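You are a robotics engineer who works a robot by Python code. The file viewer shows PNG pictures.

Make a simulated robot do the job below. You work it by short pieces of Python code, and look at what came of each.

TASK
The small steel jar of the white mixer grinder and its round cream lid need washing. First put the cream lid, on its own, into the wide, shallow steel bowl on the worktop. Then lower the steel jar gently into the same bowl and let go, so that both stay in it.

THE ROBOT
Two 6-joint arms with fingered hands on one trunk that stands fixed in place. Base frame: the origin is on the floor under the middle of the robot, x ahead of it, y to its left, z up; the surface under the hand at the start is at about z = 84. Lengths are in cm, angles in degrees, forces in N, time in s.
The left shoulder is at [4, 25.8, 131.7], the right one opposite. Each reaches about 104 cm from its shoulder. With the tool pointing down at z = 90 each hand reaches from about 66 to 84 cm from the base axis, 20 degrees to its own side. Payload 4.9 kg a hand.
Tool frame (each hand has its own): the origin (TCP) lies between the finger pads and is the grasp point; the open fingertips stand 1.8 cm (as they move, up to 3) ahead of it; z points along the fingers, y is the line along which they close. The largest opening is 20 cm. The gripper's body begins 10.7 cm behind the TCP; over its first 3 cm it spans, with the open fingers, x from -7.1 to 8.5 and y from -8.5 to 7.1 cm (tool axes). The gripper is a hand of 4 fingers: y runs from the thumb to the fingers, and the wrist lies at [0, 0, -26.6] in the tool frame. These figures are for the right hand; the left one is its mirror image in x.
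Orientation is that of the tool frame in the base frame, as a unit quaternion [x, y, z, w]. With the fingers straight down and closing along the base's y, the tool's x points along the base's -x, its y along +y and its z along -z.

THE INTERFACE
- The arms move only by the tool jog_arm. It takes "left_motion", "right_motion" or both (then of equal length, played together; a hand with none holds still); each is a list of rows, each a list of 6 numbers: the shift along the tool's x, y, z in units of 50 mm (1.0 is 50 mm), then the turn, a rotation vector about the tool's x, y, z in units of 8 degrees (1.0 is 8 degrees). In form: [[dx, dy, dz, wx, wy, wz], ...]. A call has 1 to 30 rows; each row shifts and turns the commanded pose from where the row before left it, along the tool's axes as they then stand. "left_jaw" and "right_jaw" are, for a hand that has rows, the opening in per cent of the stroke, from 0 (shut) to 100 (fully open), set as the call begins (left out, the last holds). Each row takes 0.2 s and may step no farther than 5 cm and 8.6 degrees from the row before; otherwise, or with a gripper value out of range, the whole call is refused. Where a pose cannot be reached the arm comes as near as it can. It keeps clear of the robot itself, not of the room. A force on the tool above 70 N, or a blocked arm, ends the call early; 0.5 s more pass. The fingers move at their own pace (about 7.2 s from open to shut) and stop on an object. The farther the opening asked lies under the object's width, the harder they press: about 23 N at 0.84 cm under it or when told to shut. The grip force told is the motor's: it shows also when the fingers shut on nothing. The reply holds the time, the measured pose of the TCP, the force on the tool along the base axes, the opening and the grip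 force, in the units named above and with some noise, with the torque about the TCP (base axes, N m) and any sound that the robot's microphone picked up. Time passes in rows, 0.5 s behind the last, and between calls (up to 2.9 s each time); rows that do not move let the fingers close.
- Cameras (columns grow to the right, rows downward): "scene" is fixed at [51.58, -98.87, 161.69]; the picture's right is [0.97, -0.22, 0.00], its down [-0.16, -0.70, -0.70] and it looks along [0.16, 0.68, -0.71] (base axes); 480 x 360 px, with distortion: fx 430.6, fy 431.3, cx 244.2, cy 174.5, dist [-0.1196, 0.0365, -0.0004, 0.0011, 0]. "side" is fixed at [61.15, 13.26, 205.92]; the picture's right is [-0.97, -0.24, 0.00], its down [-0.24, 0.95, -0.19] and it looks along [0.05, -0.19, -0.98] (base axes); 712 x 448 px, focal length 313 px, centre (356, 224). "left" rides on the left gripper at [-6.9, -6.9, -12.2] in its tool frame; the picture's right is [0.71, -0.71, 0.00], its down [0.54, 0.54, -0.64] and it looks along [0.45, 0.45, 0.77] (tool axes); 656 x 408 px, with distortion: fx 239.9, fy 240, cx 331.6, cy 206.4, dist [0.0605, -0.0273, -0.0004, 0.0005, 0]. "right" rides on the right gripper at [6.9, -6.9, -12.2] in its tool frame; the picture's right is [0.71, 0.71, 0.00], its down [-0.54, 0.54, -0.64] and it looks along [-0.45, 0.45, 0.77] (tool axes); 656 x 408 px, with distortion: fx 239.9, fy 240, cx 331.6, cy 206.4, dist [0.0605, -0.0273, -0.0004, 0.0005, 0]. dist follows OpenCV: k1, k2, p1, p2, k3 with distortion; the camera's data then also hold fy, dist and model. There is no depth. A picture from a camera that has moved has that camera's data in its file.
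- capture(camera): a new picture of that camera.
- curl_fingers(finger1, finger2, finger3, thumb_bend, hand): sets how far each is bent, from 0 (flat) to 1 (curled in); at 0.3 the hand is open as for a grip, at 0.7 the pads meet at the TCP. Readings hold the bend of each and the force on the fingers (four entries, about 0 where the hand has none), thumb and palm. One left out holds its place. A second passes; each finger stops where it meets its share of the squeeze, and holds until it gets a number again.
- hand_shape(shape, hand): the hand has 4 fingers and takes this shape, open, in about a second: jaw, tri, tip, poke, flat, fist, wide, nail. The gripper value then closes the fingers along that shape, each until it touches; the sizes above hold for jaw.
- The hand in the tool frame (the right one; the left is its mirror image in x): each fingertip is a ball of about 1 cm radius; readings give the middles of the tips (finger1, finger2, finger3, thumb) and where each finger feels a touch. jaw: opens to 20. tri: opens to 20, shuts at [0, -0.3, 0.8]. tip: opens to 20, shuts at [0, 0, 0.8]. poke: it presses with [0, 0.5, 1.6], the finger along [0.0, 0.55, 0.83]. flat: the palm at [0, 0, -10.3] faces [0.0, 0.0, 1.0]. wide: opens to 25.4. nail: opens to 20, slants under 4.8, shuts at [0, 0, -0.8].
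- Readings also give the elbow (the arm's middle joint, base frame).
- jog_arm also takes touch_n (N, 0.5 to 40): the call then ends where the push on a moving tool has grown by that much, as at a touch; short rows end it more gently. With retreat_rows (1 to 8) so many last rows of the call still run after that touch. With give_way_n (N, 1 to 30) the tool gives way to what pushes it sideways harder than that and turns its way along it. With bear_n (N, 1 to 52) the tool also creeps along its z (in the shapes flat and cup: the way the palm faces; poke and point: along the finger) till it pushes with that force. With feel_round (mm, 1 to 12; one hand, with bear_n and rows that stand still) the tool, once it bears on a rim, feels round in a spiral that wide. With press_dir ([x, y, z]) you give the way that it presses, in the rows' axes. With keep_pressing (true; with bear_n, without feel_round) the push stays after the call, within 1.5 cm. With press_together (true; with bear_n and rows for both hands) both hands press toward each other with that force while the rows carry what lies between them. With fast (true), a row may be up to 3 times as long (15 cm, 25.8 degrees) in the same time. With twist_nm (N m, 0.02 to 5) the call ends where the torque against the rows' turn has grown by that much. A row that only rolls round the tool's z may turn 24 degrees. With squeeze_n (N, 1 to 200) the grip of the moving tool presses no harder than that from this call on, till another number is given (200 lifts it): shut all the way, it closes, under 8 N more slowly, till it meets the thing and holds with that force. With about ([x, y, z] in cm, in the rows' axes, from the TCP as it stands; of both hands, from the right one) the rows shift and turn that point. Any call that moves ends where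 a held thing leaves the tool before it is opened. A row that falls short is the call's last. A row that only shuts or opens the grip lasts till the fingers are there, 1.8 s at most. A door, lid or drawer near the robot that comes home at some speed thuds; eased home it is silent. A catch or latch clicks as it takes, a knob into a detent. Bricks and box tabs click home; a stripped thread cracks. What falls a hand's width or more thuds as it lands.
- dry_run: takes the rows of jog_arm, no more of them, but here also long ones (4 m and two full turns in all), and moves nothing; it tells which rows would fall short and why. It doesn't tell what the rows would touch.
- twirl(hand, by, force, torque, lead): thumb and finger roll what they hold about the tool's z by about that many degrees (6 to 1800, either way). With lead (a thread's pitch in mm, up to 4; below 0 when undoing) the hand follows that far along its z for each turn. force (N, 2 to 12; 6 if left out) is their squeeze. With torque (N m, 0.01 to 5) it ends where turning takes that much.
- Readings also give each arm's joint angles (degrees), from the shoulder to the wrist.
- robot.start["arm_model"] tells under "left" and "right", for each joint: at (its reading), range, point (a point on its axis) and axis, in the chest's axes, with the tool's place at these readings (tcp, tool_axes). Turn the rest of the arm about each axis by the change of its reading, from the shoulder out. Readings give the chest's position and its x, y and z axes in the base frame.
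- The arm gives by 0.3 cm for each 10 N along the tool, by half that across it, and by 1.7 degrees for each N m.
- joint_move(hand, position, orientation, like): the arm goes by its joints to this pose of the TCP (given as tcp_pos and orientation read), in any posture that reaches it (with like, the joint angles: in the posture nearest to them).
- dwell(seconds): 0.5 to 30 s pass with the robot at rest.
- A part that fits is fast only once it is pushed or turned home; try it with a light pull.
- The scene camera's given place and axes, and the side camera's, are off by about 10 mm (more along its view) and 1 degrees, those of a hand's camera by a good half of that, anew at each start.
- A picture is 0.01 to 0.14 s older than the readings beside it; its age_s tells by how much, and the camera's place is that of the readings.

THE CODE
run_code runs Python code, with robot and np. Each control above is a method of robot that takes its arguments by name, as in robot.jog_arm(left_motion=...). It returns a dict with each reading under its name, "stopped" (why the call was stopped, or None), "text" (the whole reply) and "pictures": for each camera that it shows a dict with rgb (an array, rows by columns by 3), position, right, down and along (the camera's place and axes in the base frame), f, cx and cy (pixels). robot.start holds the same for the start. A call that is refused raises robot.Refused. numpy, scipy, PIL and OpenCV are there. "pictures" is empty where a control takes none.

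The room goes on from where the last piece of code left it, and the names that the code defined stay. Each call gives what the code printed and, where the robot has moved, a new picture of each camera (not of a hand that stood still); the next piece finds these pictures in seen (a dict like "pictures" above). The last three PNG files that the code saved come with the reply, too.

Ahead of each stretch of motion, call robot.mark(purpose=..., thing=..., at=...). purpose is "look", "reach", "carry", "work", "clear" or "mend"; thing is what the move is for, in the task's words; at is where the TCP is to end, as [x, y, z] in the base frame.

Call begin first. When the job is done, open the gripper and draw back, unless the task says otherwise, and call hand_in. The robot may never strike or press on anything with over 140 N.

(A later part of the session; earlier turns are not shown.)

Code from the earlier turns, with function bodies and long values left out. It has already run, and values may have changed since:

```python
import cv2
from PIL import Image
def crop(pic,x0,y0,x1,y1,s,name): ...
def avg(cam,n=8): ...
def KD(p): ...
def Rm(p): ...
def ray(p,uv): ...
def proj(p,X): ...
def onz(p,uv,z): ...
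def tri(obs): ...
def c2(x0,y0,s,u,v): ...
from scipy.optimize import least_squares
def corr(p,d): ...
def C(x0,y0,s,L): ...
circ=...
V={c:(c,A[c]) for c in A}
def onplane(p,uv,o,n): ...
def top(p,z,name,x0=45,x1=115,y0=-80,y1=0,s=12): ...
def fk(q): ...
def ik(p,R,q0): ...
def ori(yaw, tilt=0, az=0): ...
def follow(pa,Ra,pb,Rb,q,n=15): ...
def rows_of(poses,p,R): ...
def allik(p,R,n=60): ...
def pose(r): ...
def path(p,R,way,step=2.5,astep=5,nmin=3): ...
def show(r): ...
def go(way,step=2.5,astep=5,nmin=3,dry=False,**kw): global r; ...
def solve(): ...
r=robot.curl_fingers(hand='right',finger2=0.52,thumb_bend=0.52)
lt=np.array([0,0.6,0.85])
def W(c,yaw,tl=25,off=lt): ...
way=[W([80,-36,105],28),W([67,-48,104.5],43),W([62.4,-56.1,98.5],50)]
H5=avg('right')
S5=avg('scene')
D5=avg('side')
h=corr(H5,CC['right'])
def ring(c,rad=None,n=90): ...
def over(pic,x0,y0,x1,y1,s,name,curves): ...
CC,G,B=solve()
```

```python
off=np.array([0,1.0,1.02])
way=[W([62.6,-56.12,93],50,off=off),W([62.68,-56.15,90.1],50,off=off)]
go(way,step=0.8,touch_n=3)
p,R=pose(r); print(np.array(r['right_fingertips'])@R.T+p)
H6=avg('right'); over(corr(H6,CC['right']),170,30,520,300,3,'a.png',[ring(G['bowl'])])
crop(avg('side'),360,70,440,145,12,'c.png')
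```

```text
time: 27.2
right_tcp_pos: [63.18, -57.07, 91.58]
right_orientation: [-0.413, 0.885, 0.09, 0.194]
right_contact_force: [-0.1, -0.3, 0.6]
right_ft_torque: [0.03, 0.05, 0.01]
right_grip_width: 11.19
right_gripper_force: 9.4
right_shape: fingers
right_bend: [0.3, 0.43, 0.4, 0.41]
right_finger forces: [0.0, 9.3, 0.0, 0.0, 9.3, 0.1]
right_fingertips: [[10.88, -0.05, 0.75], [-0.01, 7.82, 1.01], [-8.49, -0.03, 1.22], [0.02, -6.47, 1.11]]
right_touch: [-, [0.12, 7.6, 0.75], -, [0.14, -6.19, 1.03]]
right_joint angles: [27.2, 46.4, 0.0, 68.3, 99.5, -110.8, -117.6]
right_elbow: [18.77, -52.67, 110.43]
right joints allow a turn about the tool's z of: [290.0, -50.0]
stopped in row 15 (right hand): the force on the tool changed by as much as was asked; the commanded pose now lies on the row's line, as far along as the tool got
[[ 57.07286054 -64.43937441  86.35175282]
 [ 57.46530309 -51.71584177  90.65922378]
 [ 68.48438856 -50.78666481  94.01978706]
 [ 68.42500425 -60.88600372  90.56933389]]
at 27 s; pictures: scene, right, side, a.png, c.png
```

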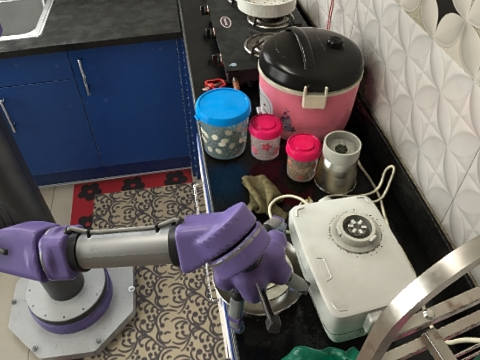

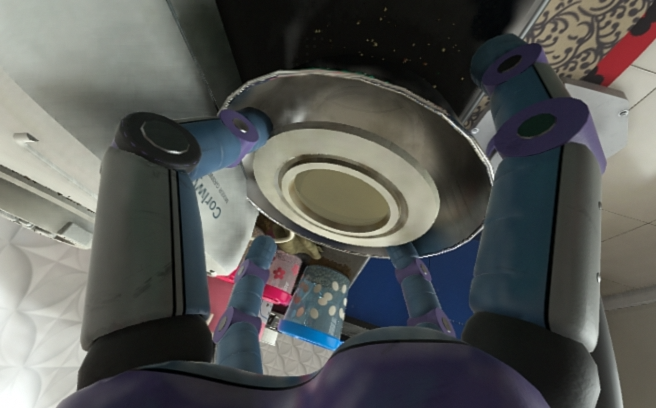

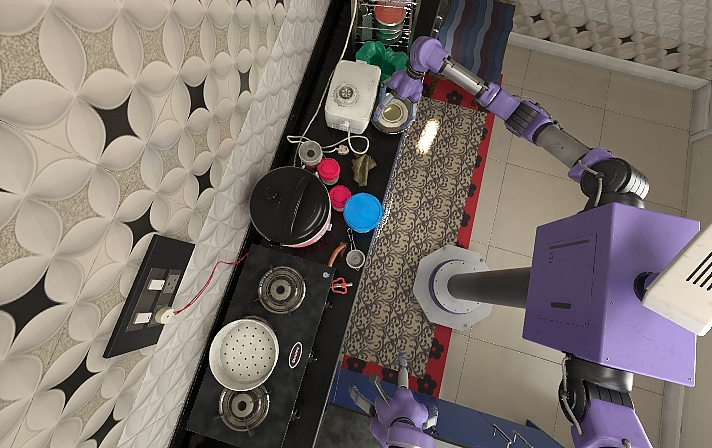

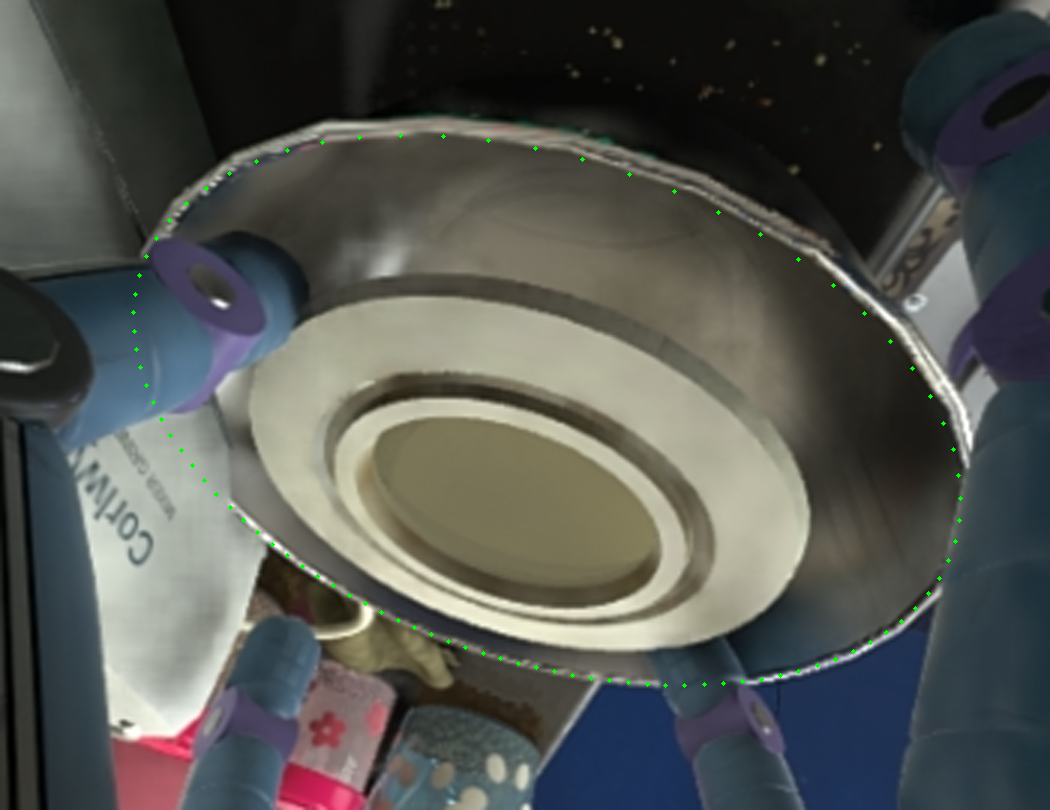

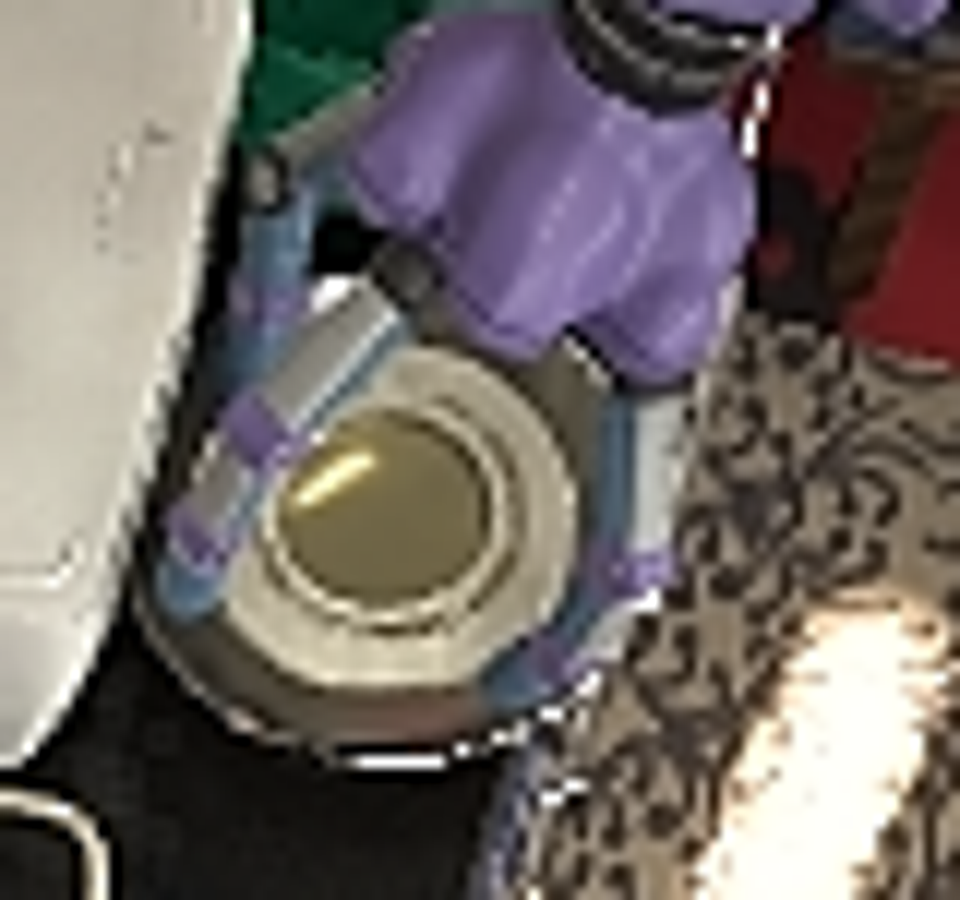

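```python
p,R=pose(r)
go([(p+[0,0,1.0],R)],step=0.3,squeeze_n=15)
p,R=pose(r); print(np.array(r['right_fingertips'])@R.T+p)
H7=avg('right'); over(corr(H7,CC['right']),170,30,520,300,3,'a.png',[ring(G['bowl'])])
```

```text
time: 28.5
right_tcp_pos: [63.24, -57.1, 92.63]
right_orientation: [-0.414, 0.885, 0.091, 0.193]
right_contact_force: [0.0, 0.3, -0.4]
right_ft_torque: [0.02, 0.0, 0.0]
right_grip_width: 11.23
right_gripper_force: 3.8
right_shape: fingers
right_bend: [0.3, 0.43, 0.43, 0.51]
right_finger forces: [0.0, 3.7, 0.1, 0.0, 3.7, 0.0]
right_fingertips: [[10.88, -0.05, 0.75], [-0.01, 7.82, 1.01], [-7.62, -0.07, 0.98], [-0.02, -6.45, 1.09]]
right_touch: [-, [0.02, 7.0, 0.76], -, [-0.11, -5.7, 0.95]]
right_joint angles: [27.4, 46.9, 0.0, 69.1, 100.4, -111.7, -116.5]
right_elbow: [18.57, -52.92, 110.64]
right joints allow a turn about the tool's z of: [290.0, -50.0]
[[ 57.1374856  -64.48074538  87.41240327]
 [ 57.51059345 -51.75871471  91.72602429]
 [ 67.99537294 -51.51511911  94.91587699]
 [ 68.49408313 -60.86886581  91.63941385]]
at 29 s; pictures: scene, right, side, a.png
```

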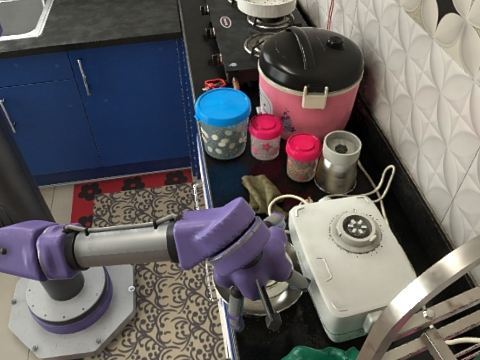

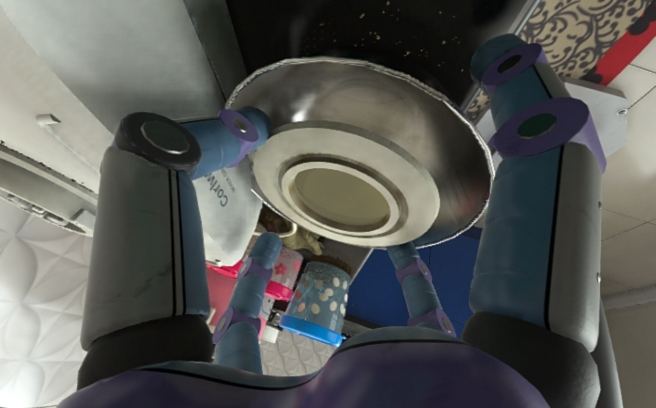

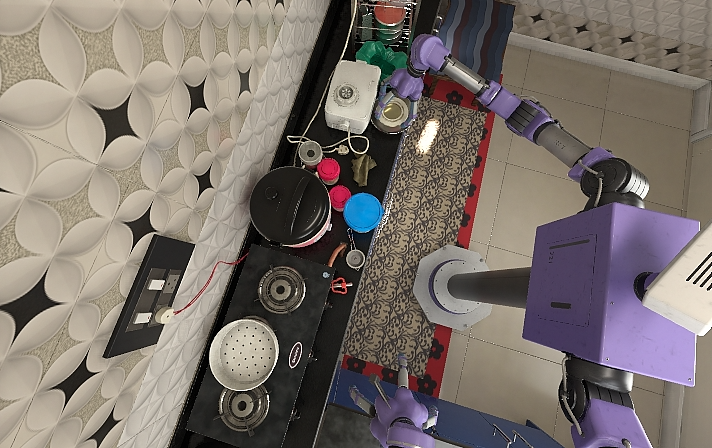

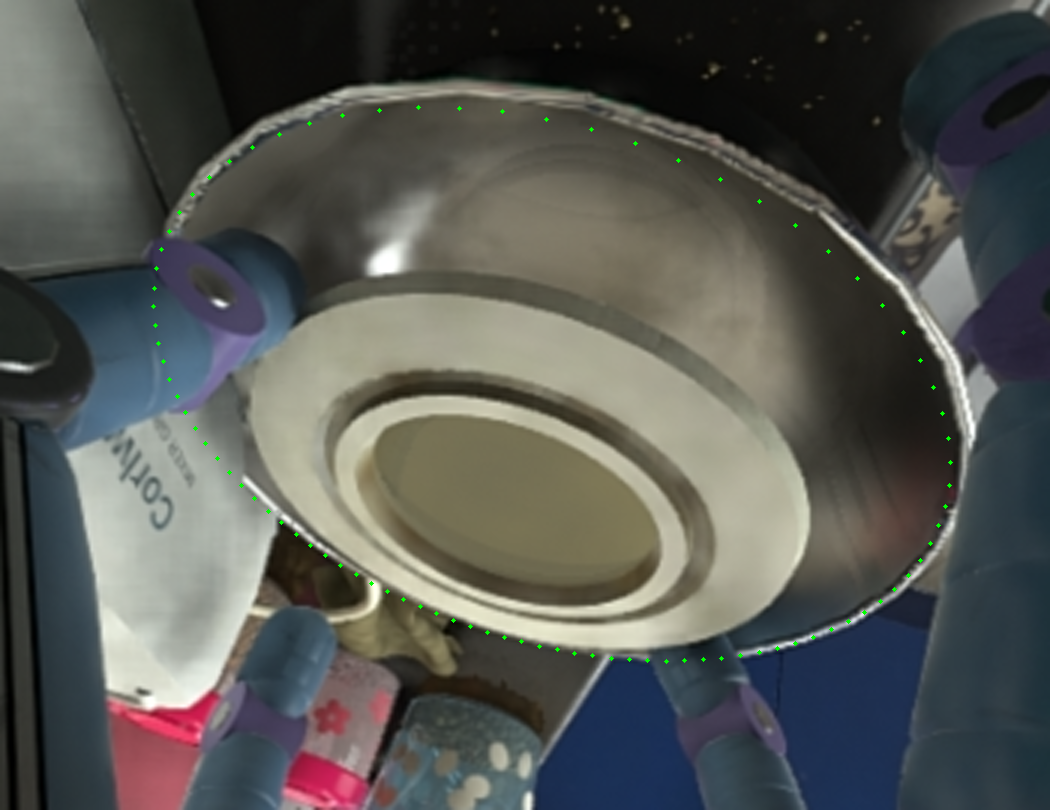

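```python
def fitc(obs,init,fix=None):
    def f(x):
        r_=[]
        for pic,uv in obs:
            W_=onz(pic,uv,x[2]); d=W_[:,:2]-x[:2]; W2=W_.copy(); W2[:,:2]=x[:2]+d/np.linalg.norm(d,axis=1)[:,None]*x[3]
            r_.append(np.linalg.norm(proj(pic,W2)-uv,axis=1)*np.sign(np.linalg.norm(d,axis=1)-x[3]))
        for i in (fix or []): r_.append([(x[i]-init[i])*100])
        return np.concatenate(r_)
    s=least_squares(f,init); return np.round(s.x,2),round(float(np.sqrt(np.mean(s.fun**2))),2)
h=corr(H7,CC['right'])
bf=fitc([(h,C(170,30,3,[(170,228),(215,165),(330,98),(460,85),(600,103),(730,158),(830,220),(920,310),(968,420),(945,530),(870,615),(740,657),(360,580),(290,525),(248,482)]))],G['bowl'],[3])
print(bf,p+R@np.array([0,.67,.85]))
```

```text
(array([ 62.61, -56.43,  91.18,   9.02]), 1.16) [ 62.95186919 -56.39802911  91.85823741]
at 29 s; pictures: none, as the robot has not moved
```

```python
robot.mark(purpose='clear',thing='cream lid',at=[62.5,-56.0,102.0])
r=robot.curl_fingers(hand='right',finger2=0.405,thumb_bend=0.46); show(r)
crop(avg('side'),360,70,440,145,12,'c.png')
```

```text
time: 29.5
right_tcp_pos: [63.03, -57.01, 92.76]
right_orientation: [-0.414, 0.885, 0.091, 0.193]
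right_contact_force: [-4.7, 3.9, 4.8]
right_mean force: [-2.88, 1.78, 2.31]
right_ft_torque: [0.14, 0.18, -0.05]
right_grip_width: 11.61
right_gripper_force: 6.9
right_shape: fingers
right_bend: [0.3, 0.41, 0.46, 0.4]
right_finger forces: [0.0, 5.3, 0.0, 0.1, 10.2, 0.1]
right_fingertips: [[10.88, -0.05, 0.75], [0.05, 8.11, 0.97], [-7.05, -0.09, 0.77], [0.0, -7.23, 1.07]]
right_touch: [-, [0.63, 8.7, 1.56], -, [0.58, -7.9, 1.55]]
right_joint angles: [27.5, 47.1, 0.0, 69.3, 100.8, -112.1, -116.1]
right_elbow: [18.56, -52.96, 110.68]
at 30 s; pictures: scene, right, side, c.png
```

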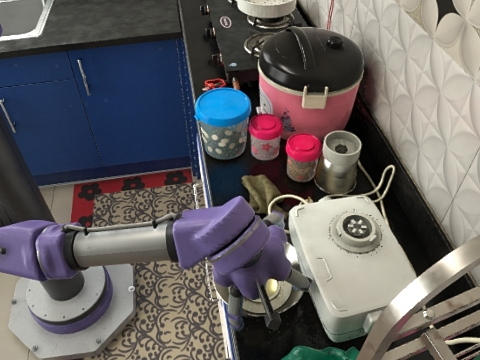

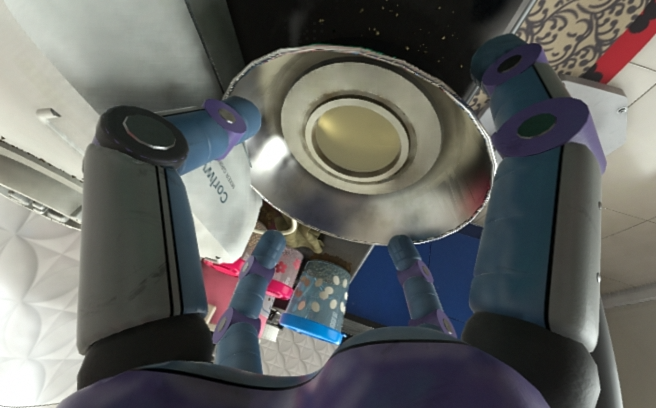

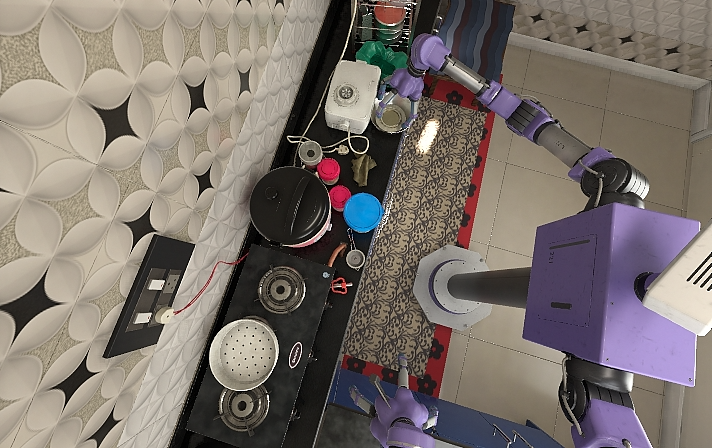

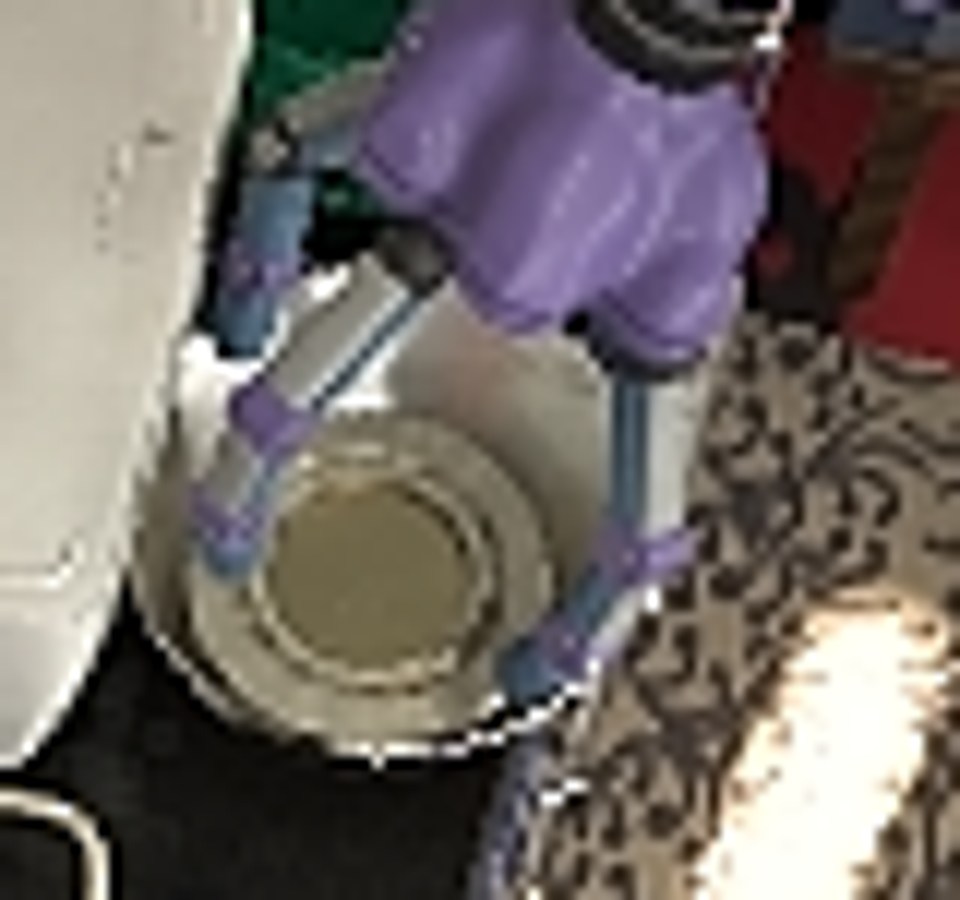

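```python
p,R=pose(r)
go([(p+[-0.3,0.2,3.0],R)],step=0.8)
p,R=pose(r); print(np.array(r['right_fingertips'])@R.T+p)
H8=avg('right'); over(corr(H8,CC['right']),210,0,510,250,4,'a.png',[ring(G['bowl'])])
```

```text
time: 31.1
right_tcp_pos: [62.62, -57.01, 94.64]
right_orientation: [-0.41, 0.887, 0.092, 0.192]
right_contact_force: [-6.2, 2.6, -0.3]
right_ft_torque: [0.05, 0.1, -0.24]
right_grip_width: 12.7
right_gripper_force: 3.7
right_shape: fingers
right_bend: [0.3, 0.4, 0.46, 0.37]
right_finger forces: [0.0, 0.1, 0.1, 0.0, 7.1, 0.1]
right_fingertips: [[10.88, -0.05, 0.75], [-0.05, 8.55, 0.87], [-7.05, -0.09, 0.77], [-0.01, -9.0, 0.99]]
right_touch: [-, -, -, [-0.66, -10.07, 0.96]]
right_joint angles: [27.3, 48.4, 0.0, 71.4, 102.9, -113.8, -113.2]
right_elbow: [18.26, -53.8, 110.94]
right joints allow a turn about the tool's z of: [280.0, -50.0]
stopped in row 4 (right hand): the held thing left the tool; the commanded pose is now the measured one
[[ 56.43610091 -64.32951607  89.43197959]
 [ 56.36063131 -51.16514713  93.91896017]
 [ 67.05334256 -51.94365072  96.87183304]
 [ 69.7510262  -62.50817622  93.69198965]]
at 31 s; pictures: scene, right, side, a.png
```

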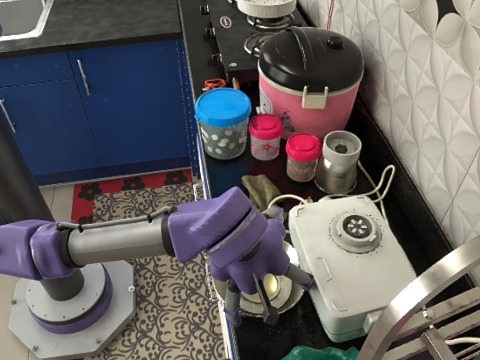

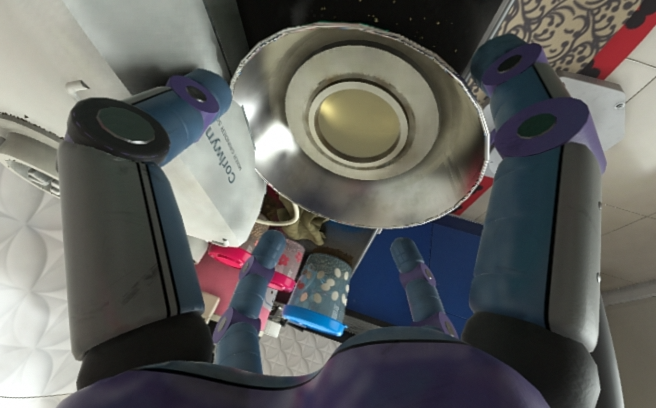

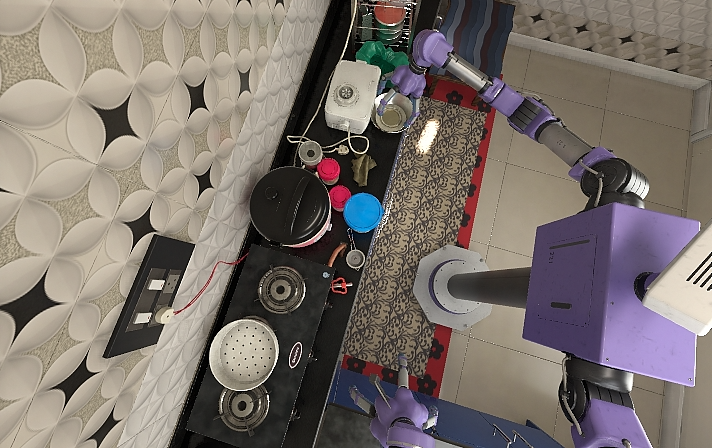

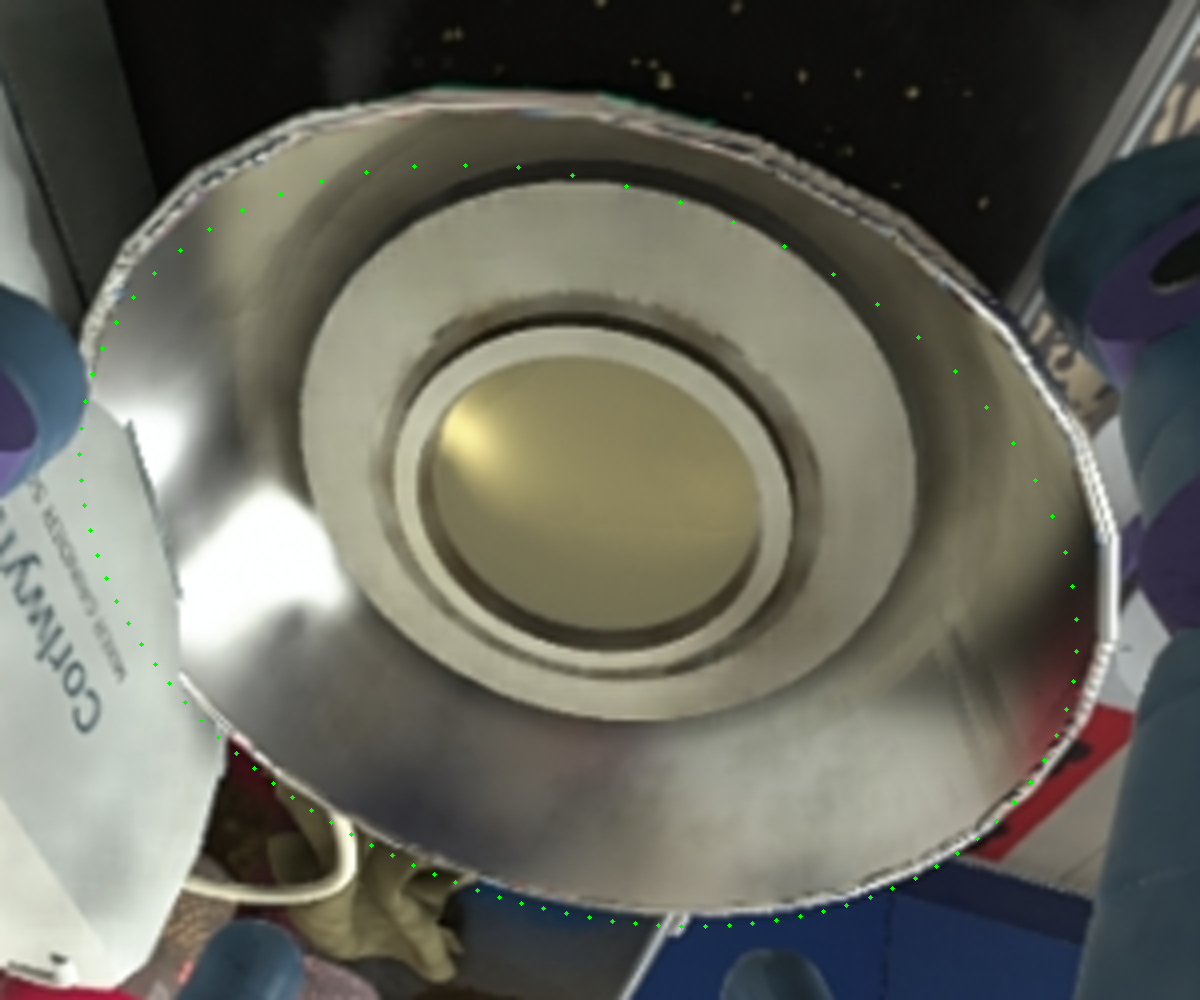

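```python
h=corr(H8,CC['right'])
print('bowl',fitc([(h,C(210,0,4,[(88,340),(135,245),(215,175),(310,120),(440,98),(600,105),(760,155),(890,225),(1010,330),(1085,450),(1110,600),(1075,735),(980,835),(850,895),(700,912),(520,893),(370,832),(260,755),(185,680)]))],G['bowl'],[3]))
print('lid',fitc([(h,C(210,0,4,[(301,420),(330,295),(430,210),(580,180),(720,210),(840,300),(912,440),(895,575),(790,680),(640,720),(480,680),(370,600),(318,510)]))],[62,-57,86,6.39],[3]))
print('ring',fitc([(h,C(210,0,4,[(394,480),(440,375),(570,325),(700,362),(780,460),(780,580),(700,655),(610,673),(480,625),(415,555)]))],[62,-57,86,4.2],[3]))
print('plug',tri([(B['right'],c2(190,100,4,708,535)),(B['scene'],c2(270,100,7,273,683)),(B['side'],c2(285,125,14,850,330))]))
p,R=pose(r)
robot.mark(purpose='clear',thing='cream lid',at=(p+[-2.5,-1,8]).tolist())
go([(p+[-1.2,-.5,2.5],R),(p+[-2.5,-1,8],R)],step=2)
if not r['stopped']:
    Jc=np.array([89.38,-30.5,94.0]); o9=np.array([0,0,.9]); Rj=ori(20,25,20)
    robot.mark(purpose='reach',thing='steel jar',at=W(Jc,20,off=o9)[0].tolist())
    way=[W([69,-45,107],38,off=o9),W([81,-34.5,107],23,off=o9),W(Jc-7.5*Rj[:,2],20,off=o9)]
    go(way,step=2.5,dry=True)
    go(way,step=2.5,right_jaw=62)
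```

```text
bowl (array([ 62.63, -56.77,  91.09,   9.02]), 0.54)
lid (array([ 62.84, -56.7 ,  86.83,   6.39]), 0.5)
ring (array([ 62.72, -56.88,  87.28,   4.2 ]), 0.57)
plug (array([ 78.43169826, -38.40664746,  88.06474832]), [array([-0.4,  1.3]), array([-3.5,  1.4]), array([-1.4, -0.4])])
time: 32.7
right_tcp_pos: [60.34, -57.94, 102.62]
right_orientation: [-0.414, 0.885, 0.09, 0.194]
right_contact_force: [-0.7, 0.0, 0.6]
right_ft_torque: [-0.02, -0.02, 0.0]
right_grip_width: 13.81
right_gripper_force: 0.1
right_shape: fingers
right_bend: [0.3, 0.4, 0.46, 0.35]
right_finger forces: [0.0, 0.0, 0.0, 0.0, 0.1, 0.1]
right_fingertips: [[10.88, -0.05, 0.75], [0.01, 8.48, 0.84], [-7.05, -0.09, 0.77], [-0.02, -10.71, 0.6]]
right_joint angles: [27.1, 56.6, 0.0, 78.1, 114.6, -119.7, -104.9]
right_elbow: [16.48, -56.96, 114.81]
right joints allow a turn about the tool's z of: [270.0, -60.0]
23 every row is in reach
right fingertips at the last pose, as now bent (base frame): [[77.1, -35.1, 96.2], [83.5, -23.8, 100.7], [92.3, -29.6, 103.7], [89.9, -41.8, 101.0]]
time: 37.7
right_tcp_pos: [85.97, -31.84, 101.42]
right_orientation: [-0.171, 0.961, 0.036, 0.213]
right_contact_force: [-0.2, 0.8, -0.9]
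right_ft_torque: [0.0, 0.02, 0.01]
right_grip_width: 12.42
right_gripper_force: 0.1
right_shape: jaw
right_bend: [0.45, 0.45, 0.45, 0.45]
right_finger forces: [0.1, 0.0, 0.1, 0.0, 0.0, 0.0]
right_fingertips: [[7.15, -0.07, 0.77], [0.05, 7.2, 0.87], [-7.2, 0.0, 0.76], [-0.04, -7.25, 0.77]]
right_joint angles: [58.6, 8.7, 0.0, 50.8, 48.5, -105.3, -81.1]
right_elbow: [37.1, -31.34, 115.35]
right joints allow a turn about the tool's z of: [250.0, -90.0]
at 38 s; pictures: scene, right, side
```

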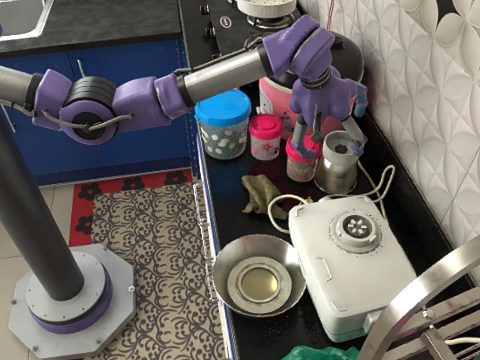

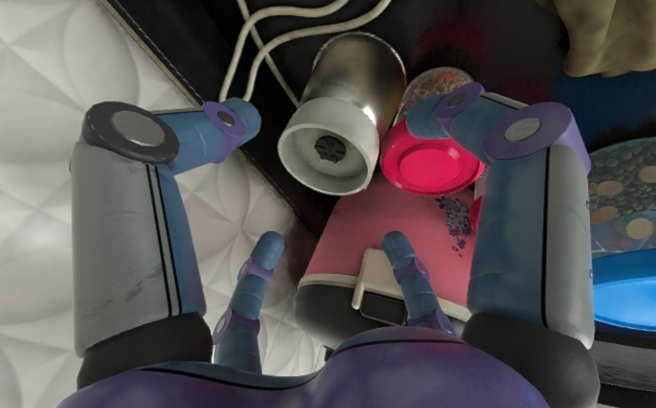

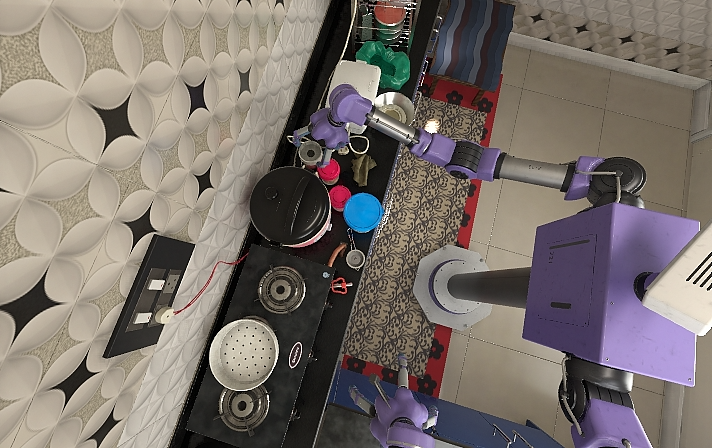

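```python
H9=avg('right'); S9=avg('scene'); D9=avg('side'); h=corr(H9,CC['right']); p,R=pose(r)
for nm,uv,ax,off in [('th mid',(133,126),0,1.35),('th dist',(226,117),0,1.15),('f1 mid',(523,129),1,-1.35),('f1 dist',(457,98),1,-1.15)]:
    X=onplane(h,uv,p+R[:,ax]*off,R[:,ax]); print(nm,np.round(R.T@(X-p),2))
over(h,260,20,500,340,3,'a.png',[ring(G['jartop']),np.array([G['hingeL'],G['hingeR']])])
over(corr(S9,CC['scene']),195,215,325,330,8,'b.png',[ring([62.63,-56.77,91.09,9.02]),ring([62.84,-56.7,86.83,6.39])])
crop(D9,275,80,385,190,8,'c.png')
print('hinge bottom R',tri([(B['scene'],c2(240,10,5,425,491)),(h,(366,248)),(B['h1'],(347,189))]))
print('hinge bottom L',tri([(B['scene'],c2(240,10,5,314,489)),(B['h1'],(380,194))]))
```

```text
th mid [ 1.35 -9.14 -6.04]
th dist [ 1.15 -7.71 -2.1 ]
f1 mid [ 8.92 -1.35 -5.84]
f1 dist [ 8.6  -1.15 -1.64]
hinge bottom R (array([ 88.18681129, -20.6980464 ,  99.29276216]), [array([-0.4, -0.3]), array([ 0.5, -0.6]), array([-0.9, -0.1])])
hinge bottom L (array([ 86.78352054, -10.32887885,  92.11959739]), [array([-0.1, -0.4]), array([-0. , -0.5])])
at 38 s; pictures: a.png, b.png, c.png
```

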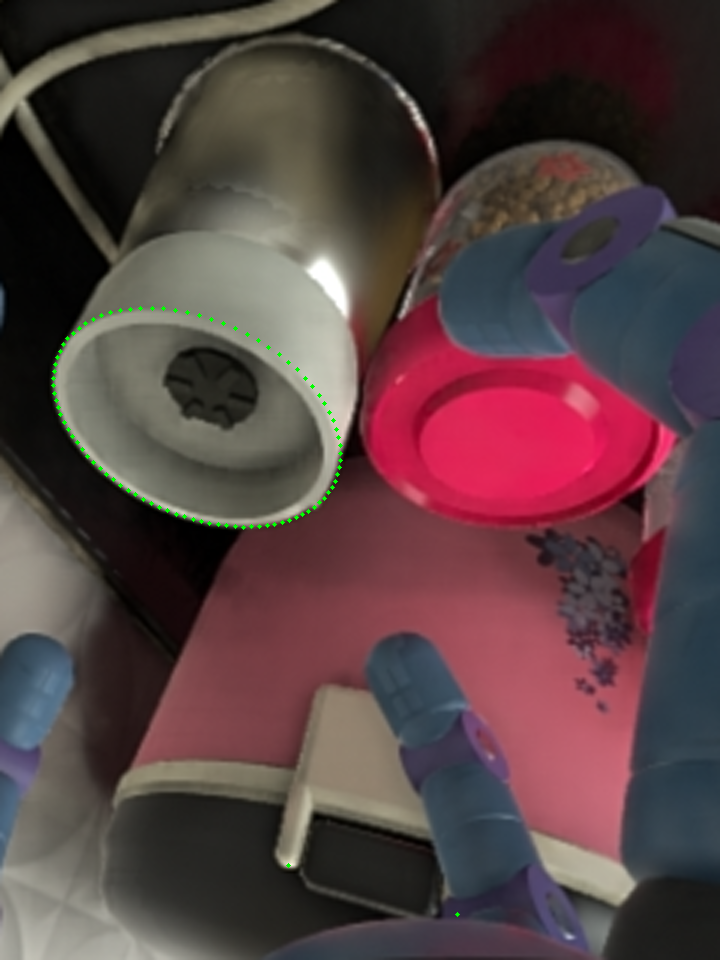

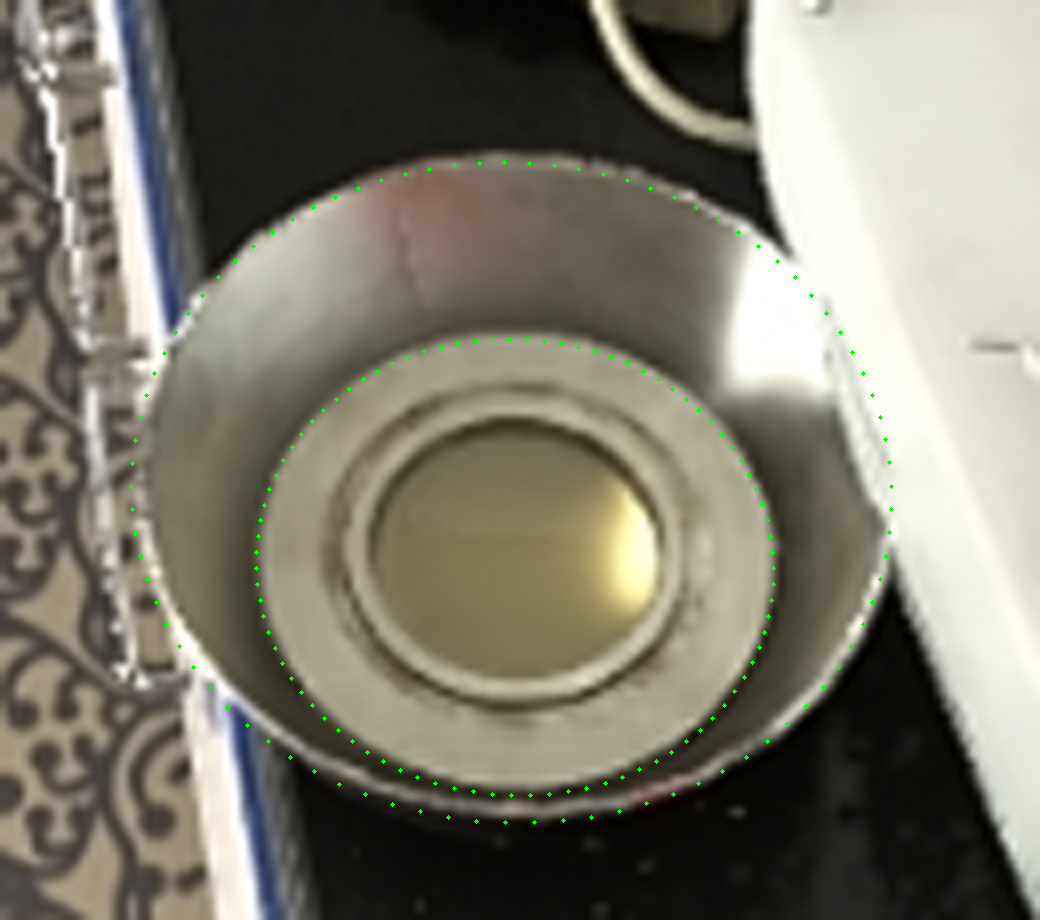

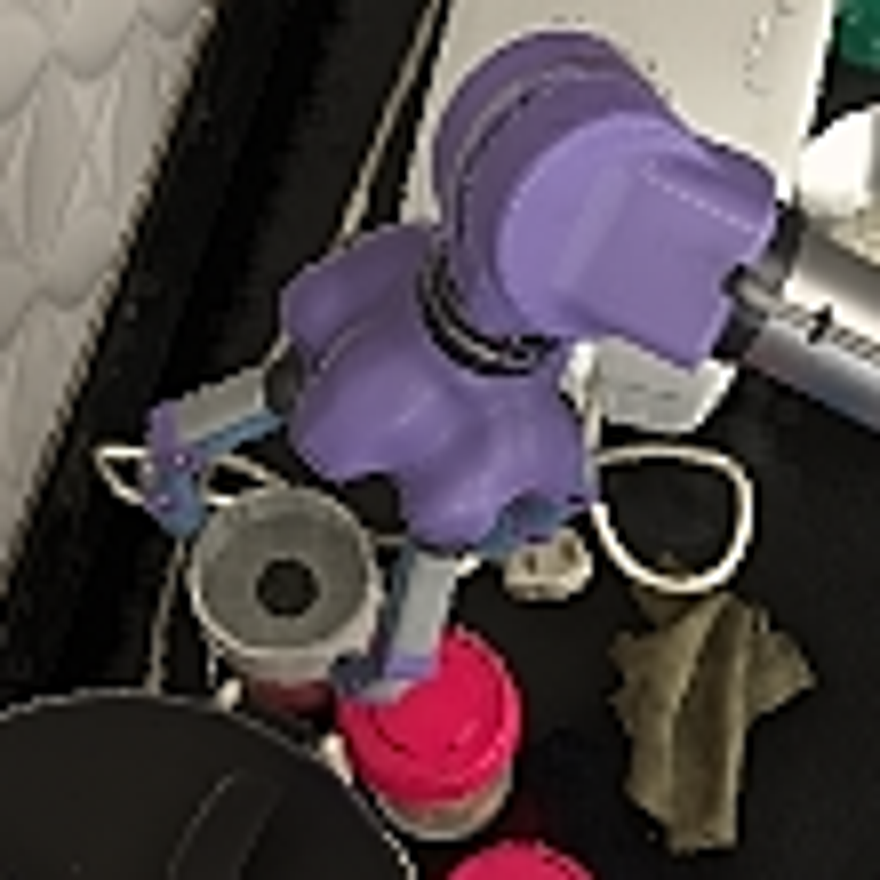

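```python
print('collar low',fitc([(h,C(260,20,3,[(100,282),(135,248),(200,232),(270,255),(325,300),(352,350)])),(B['scene'],C(275,115,10,[(500,430),(570,490),(660,513),(750,503),(815,455)]))],np.array([89.38,-30.5,93,4.3]),[0,1]))
print('mouth',fitc([(h,C(260,20,3,[(158,145),(180,90),(235,50),(300,35),(370,65),(420,115),(440,175)])),(B['scene'],circ['jarbot2']['obs'][0][1])],np.array([89.38,-30.5,84,5.3])))
def prof(pic,uv,c):
    d=ray(pic,uv);o=pic['position'];t=((c-o[:2])@d[:2])/(d[:2]@d[:2]);X=o+t*d;return round(X[2],1),round(float(np.linalg.norm(X[:2]-c)),2)
for uv in C(275,115,10,[(832,440),(820,500),(820,560),(812,640),(470,390),(440,450),(415,550)]): print(prof(B['scene'],uv,np.array([89.38,-30.5])))
for tl in (23,25,27):
    Jc=np.array([89.38,-30.5,93.0]); o8=np.array([0,0,.8])
    w=W(Jc,19,tl,off=o8); w2=W(Jc+[1.4,-0.8,4],19,tl,off=o8)
    print(tl,[(np.round(q),round(e,2)) for q,e in (ik(*w,r['right_joint angles']),ik(*w2,r['right_joint angles']))])
    go([w,w2],tl and 1.5,dry=True)
```

```text
collar low (array([ 89.38, -30.5 ,  93.25,   4.39]), 1.01)
mouth (array([ 89.67, -30.26,  83.92,   5.5 ]), 0.64)
(np.float64(92.5), 4.38)
(np.float64(90.5), 4.46)
(np.float64(88.6), 4.82)
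(np.float64(85.9), 5.12)
(np.float64(91.7), 4.26)
(np.float64(89.6), 4.73)
(np.float64(86.1), 4.93)
23 [(array([ 68.,   6.,   0.,  22.,  36., -83., -93.]), np.float64(0.0)), (array([ 78.,   7.,   0.,  10.,  34., -78., -96.]), np.float64(0.27))]
12 right hand would fall short: row 12 (row 12: the arm is stretched; short by 0.9 cm and 0.0 degrees; no clear posture reaches the last pose from here; it does with the tool turned by [10.0, -28.0, 0.0] degrees about the base axes)
right fingertips at the last pose, as now bent (base frame): [[84.6, -33.4, 94.2], [88.5, -24.5, 97.0], [97.1, -29.2, 99.8], [93.2, -38.1, 97.0]]
25 [(array([ 64.,   7.,   0.,  30.,  38., -84., -92.]), np.float64(0.0)), (array([ 72.,   7.,   0.,  20.,  37., -83., -94.]), np.float64(0.0))]
12 every row is in reach
right fingertips at the last pose, as now bent (base frame): [[84.6, -33.4, 94.0], [88.5, -24.5, 97.1], [97.0, -29.2, 100.1], [93.1, -38.1, 97.0]]
27 [(array([ 61.,   7.,   0.,  35.,  40., -85., -92.]), np.float64(0.0)), (array([ 67.,   7.,   0.,  28.,  39., -85., -92.]), np.float64(0.0))]
12 every row is in reach
right fingertips at the last pose, as now bent (base frame): [[84.8, -33.4, 93.8], [88.5, -24.5, 97.1], [96.9, -29.2, 100.3], [93.2, -38.1, 97.0]]
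at 38 s; pictures: scene, side
```

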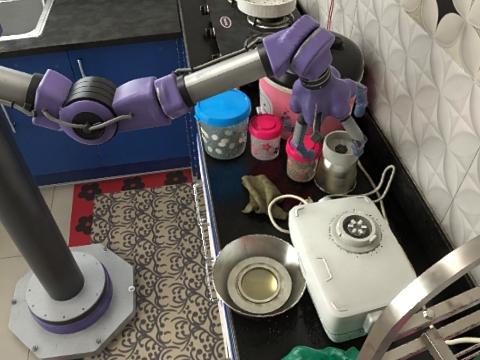

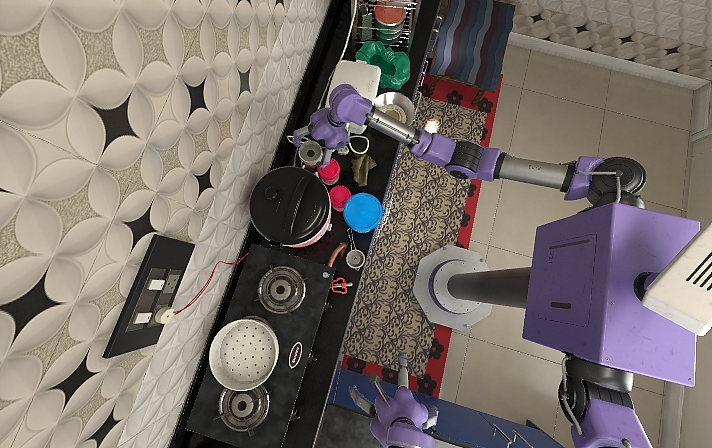

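```python
Jc=np.array([89.4,-30.48,93.1])
go([W(Jc+[-0.8,-0.3,3.2],17,off=o8),W(Jc,17,off=o8)],step=1.2,touch_n=5)
p,R=pose(r); print(np.array(r['right_fingertips'])@R.T+p)
```

```text
time: 41.7
right_tcp_pos: [89.15, -30.57, 93.96]
right_orientation: [-0.143, 0.966, 0.033, 0.212]
right_contact_force: [-0.3, 0.0, 0.4]
right_ft_torque: [0.02, 0.02, 0.01]
right_grip_width: 12.42
right_gripper_force: 0.1
right_shape: jaw
right_bend: [0.45, 0.45, 0.45, 0.45]
right_finger forces: [0.0, 0.1, 0.1, 0.0, 0.0, 0.0]
right_fingertips: [[7.15, -0.07, 0.77], [0.05, 7.2, 0.87], [-7.2, 0.0, 0.76], [-0.04, -7.25, 0.77]]
right_joint angles: [64.1, 6.3, 0.0, 29.9, 37.0, -84.7, -89.1]
right_elbow: [39.09, -29.69, 118.29]
right joints allow a turn about the tool's z of: [260.0, -80.0]
[[ 83.26400865 -32.41717986  90.26360549]
 [ 87.36410833 -23.58512171  93.17166868]
 [ 95.71222088 -28.58630222  96.28804643]
 [ 91.59819575 -37.4012773   93.25502624]]
at 42 s; pictures: scene, right, side
```

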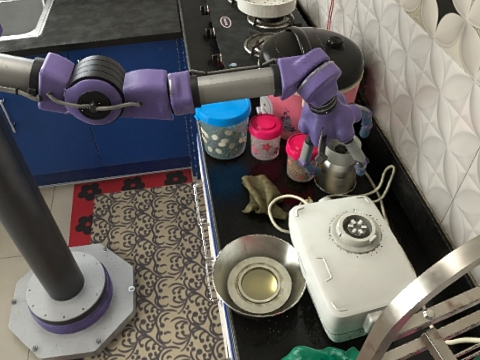

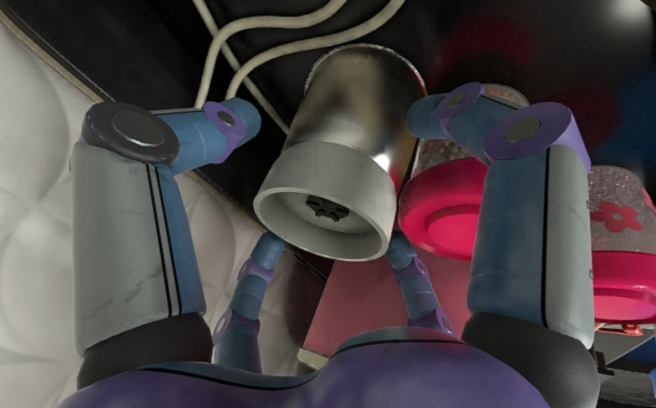

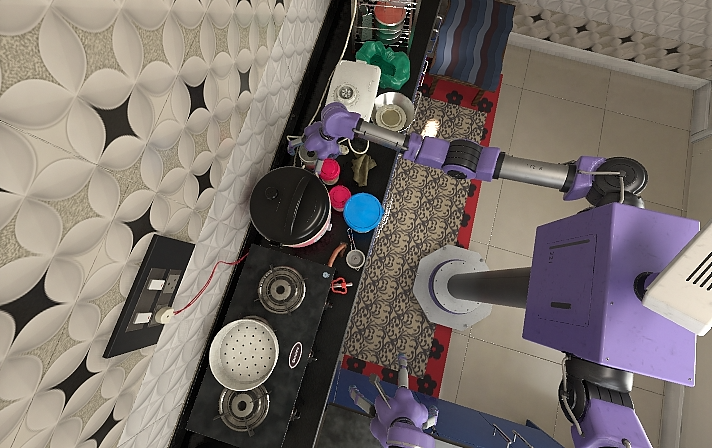

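```python
H10=seen['right']
r=robot.jog_arm(right_motion=[[0]*6]*2,right_jaw=33,squeeze_n=15); show(r)
```

```text
time: 43.7
right_tcp_pos: [89.15, -30.47, 93.84]
right_orientation: [-0.142, 0.967, 0.032, 0.208]
right_contact_force: [-0.4, -0.3, 0.8]
right_mean force: [-0.07, -0.63, 0.0]
right_ft_torque: [-0.08, 0.2, 0.04]
right_grip_width: 8.36
right_gripper_force: 15.1
right_shape: jaw
right_bend: [0.52, 0.54, 0.52, 0.54]
right_finger forces: [13.7, 11.8, 13.0, 0.0, 13.1, 0.1]
right_fingertips: [[5.46, -0.03, 0.91], [0.05, 4.83, 0.6], [-5.36, 0.11, 0.78], [-0.05, -4.82, 0.83]]
right_touch: [[4.97, 0.08, 1.09], [0.07, 4.17, 0.72], [-4.85, 0.1, 0.52], [-0.16, -4.17, 0.72]]
right_joint angles: [64.7, 6.2, 0.0, 28.8, 36.7, -84.5, -89.1]
right_elbow: [38.91, -29.87, 118.73]
right joints allow a turn about the tool's z of: [260.0, -80.0]
at 44 s; pictures: scene, right, side
```

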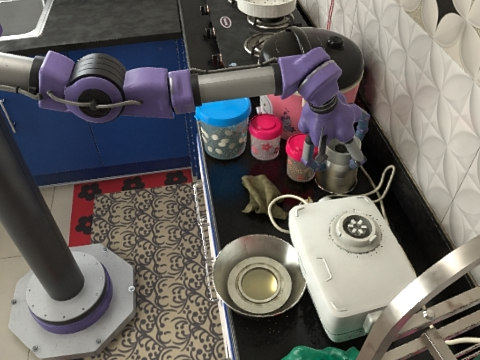

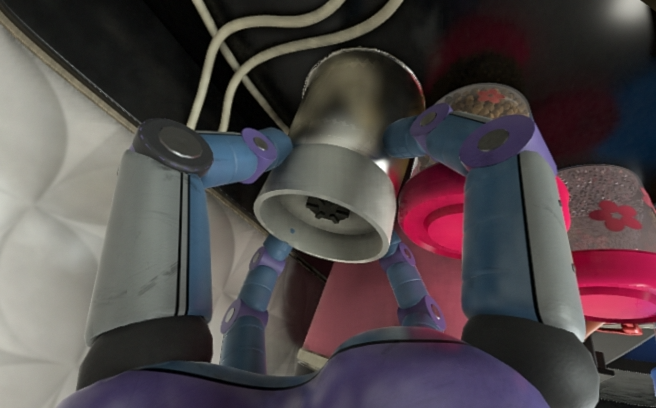

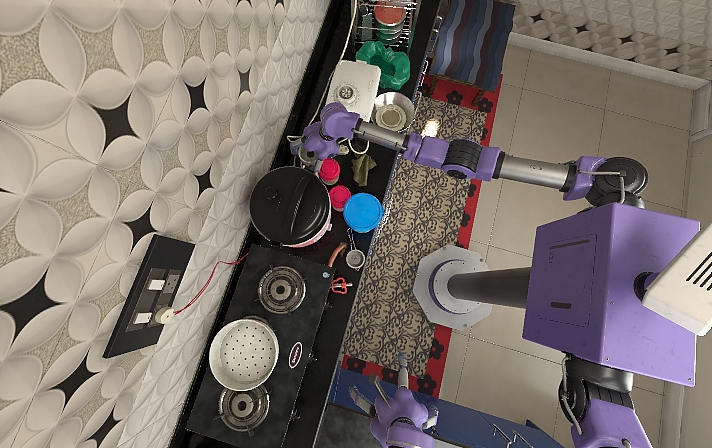

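```python
p,R=pose(r); pJ,RJ=p.copy(),R.copy(); H11=seen['right']
jb=R.T@(np.array([89.5,-30.4,84.0])-p); print(jb)
Rj=ori(17,25,17)
robot.mark(purpose='carry',thing='steel jar',at=[62.4,-56.8,96.8])
way=[(p+[.5,-.5,2],Rj),(p+[.9,-1.5,6],Rj),(p+[0.3,-3.0,13],Rj)]
go(way,step=1.2,dry=True)
go(way,step=1.2)
```

```text
[ 3.72576065 -0.06151513  9.1141606 ]
16 every row is in reach
right fingertips at the last pose, as now bent (base frame): [[84.9, -35.0, 103.7], [88.2, -28.8, 106.2], [94.3, -32.0, 108.4], [91.1, -38.2, 106.1]]
time: 47.2
right_tcp_pos: [89.32, -33.53, 106.79]
right_orientation: [-0.143, 0.965, 0.032, 0.216]
right_contact_force: [0.9, 0.0, -2.8]
right_ft_torque: [-0.03, 0.02, 0.0]
right_grip_width: 8.29
right_gripper_force: 15.3
right_shape: jaw
right_bend: [0.53, 0.54, 0.53, 0.54]
right_finger forces: [11.0, 12.6, 12.2, 0.0, 12.4, 0.1]
right_fingertips: [[5.33, -0.02, 0.8], [0.05, 4.83, 0.6], [-5.34, 0.01, 0.75], [-0.05, -4.82, 0.83]]
right_touch: [[4.74, 0.12, 1.1], [0.0, 4.16, 0.69], [-4.58, -0.04, 0.56], [-0.06, -4.19, 0.81]]
right_joint angles: [70.4, 8.9, 0.0, 36.3, 44.5, -100.8, -82.2]
right_elbow: [39.79, -31.48, 122.43]
right joints allow a turn about the tool's z of: [250.0, -90.0]
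at 47 s; pictures: scene, right, side
```

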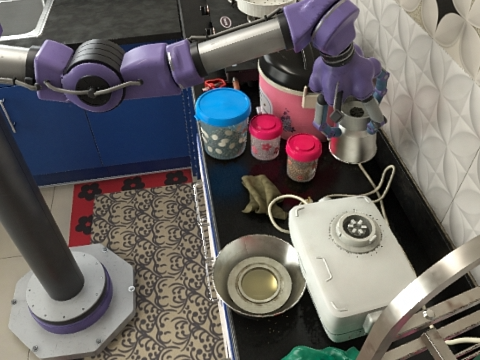

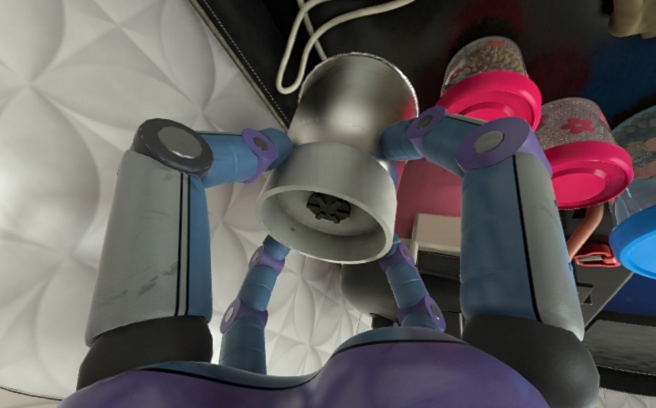

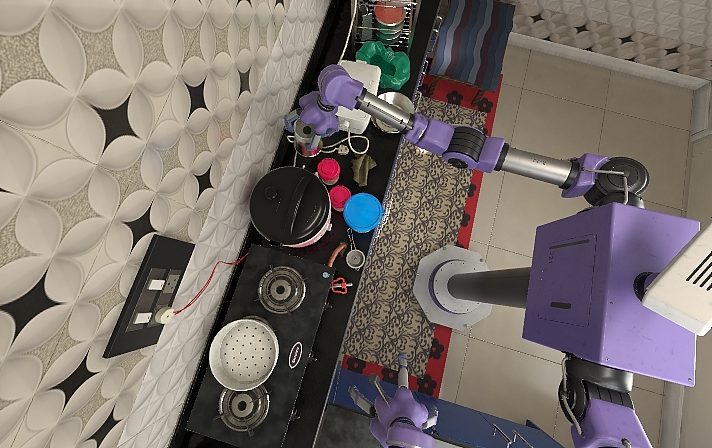

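```python
H12=avg('right'); crop(H12,245,40,435,270,5,'a.png')
S12=avg('scene'); crop(S12,195,215,325,330,8,'b.png')
crop(H10,245,35,435,270,5,'c.png')
```

```text
at 47 s; pictures: a.png, b.png, c.png
```

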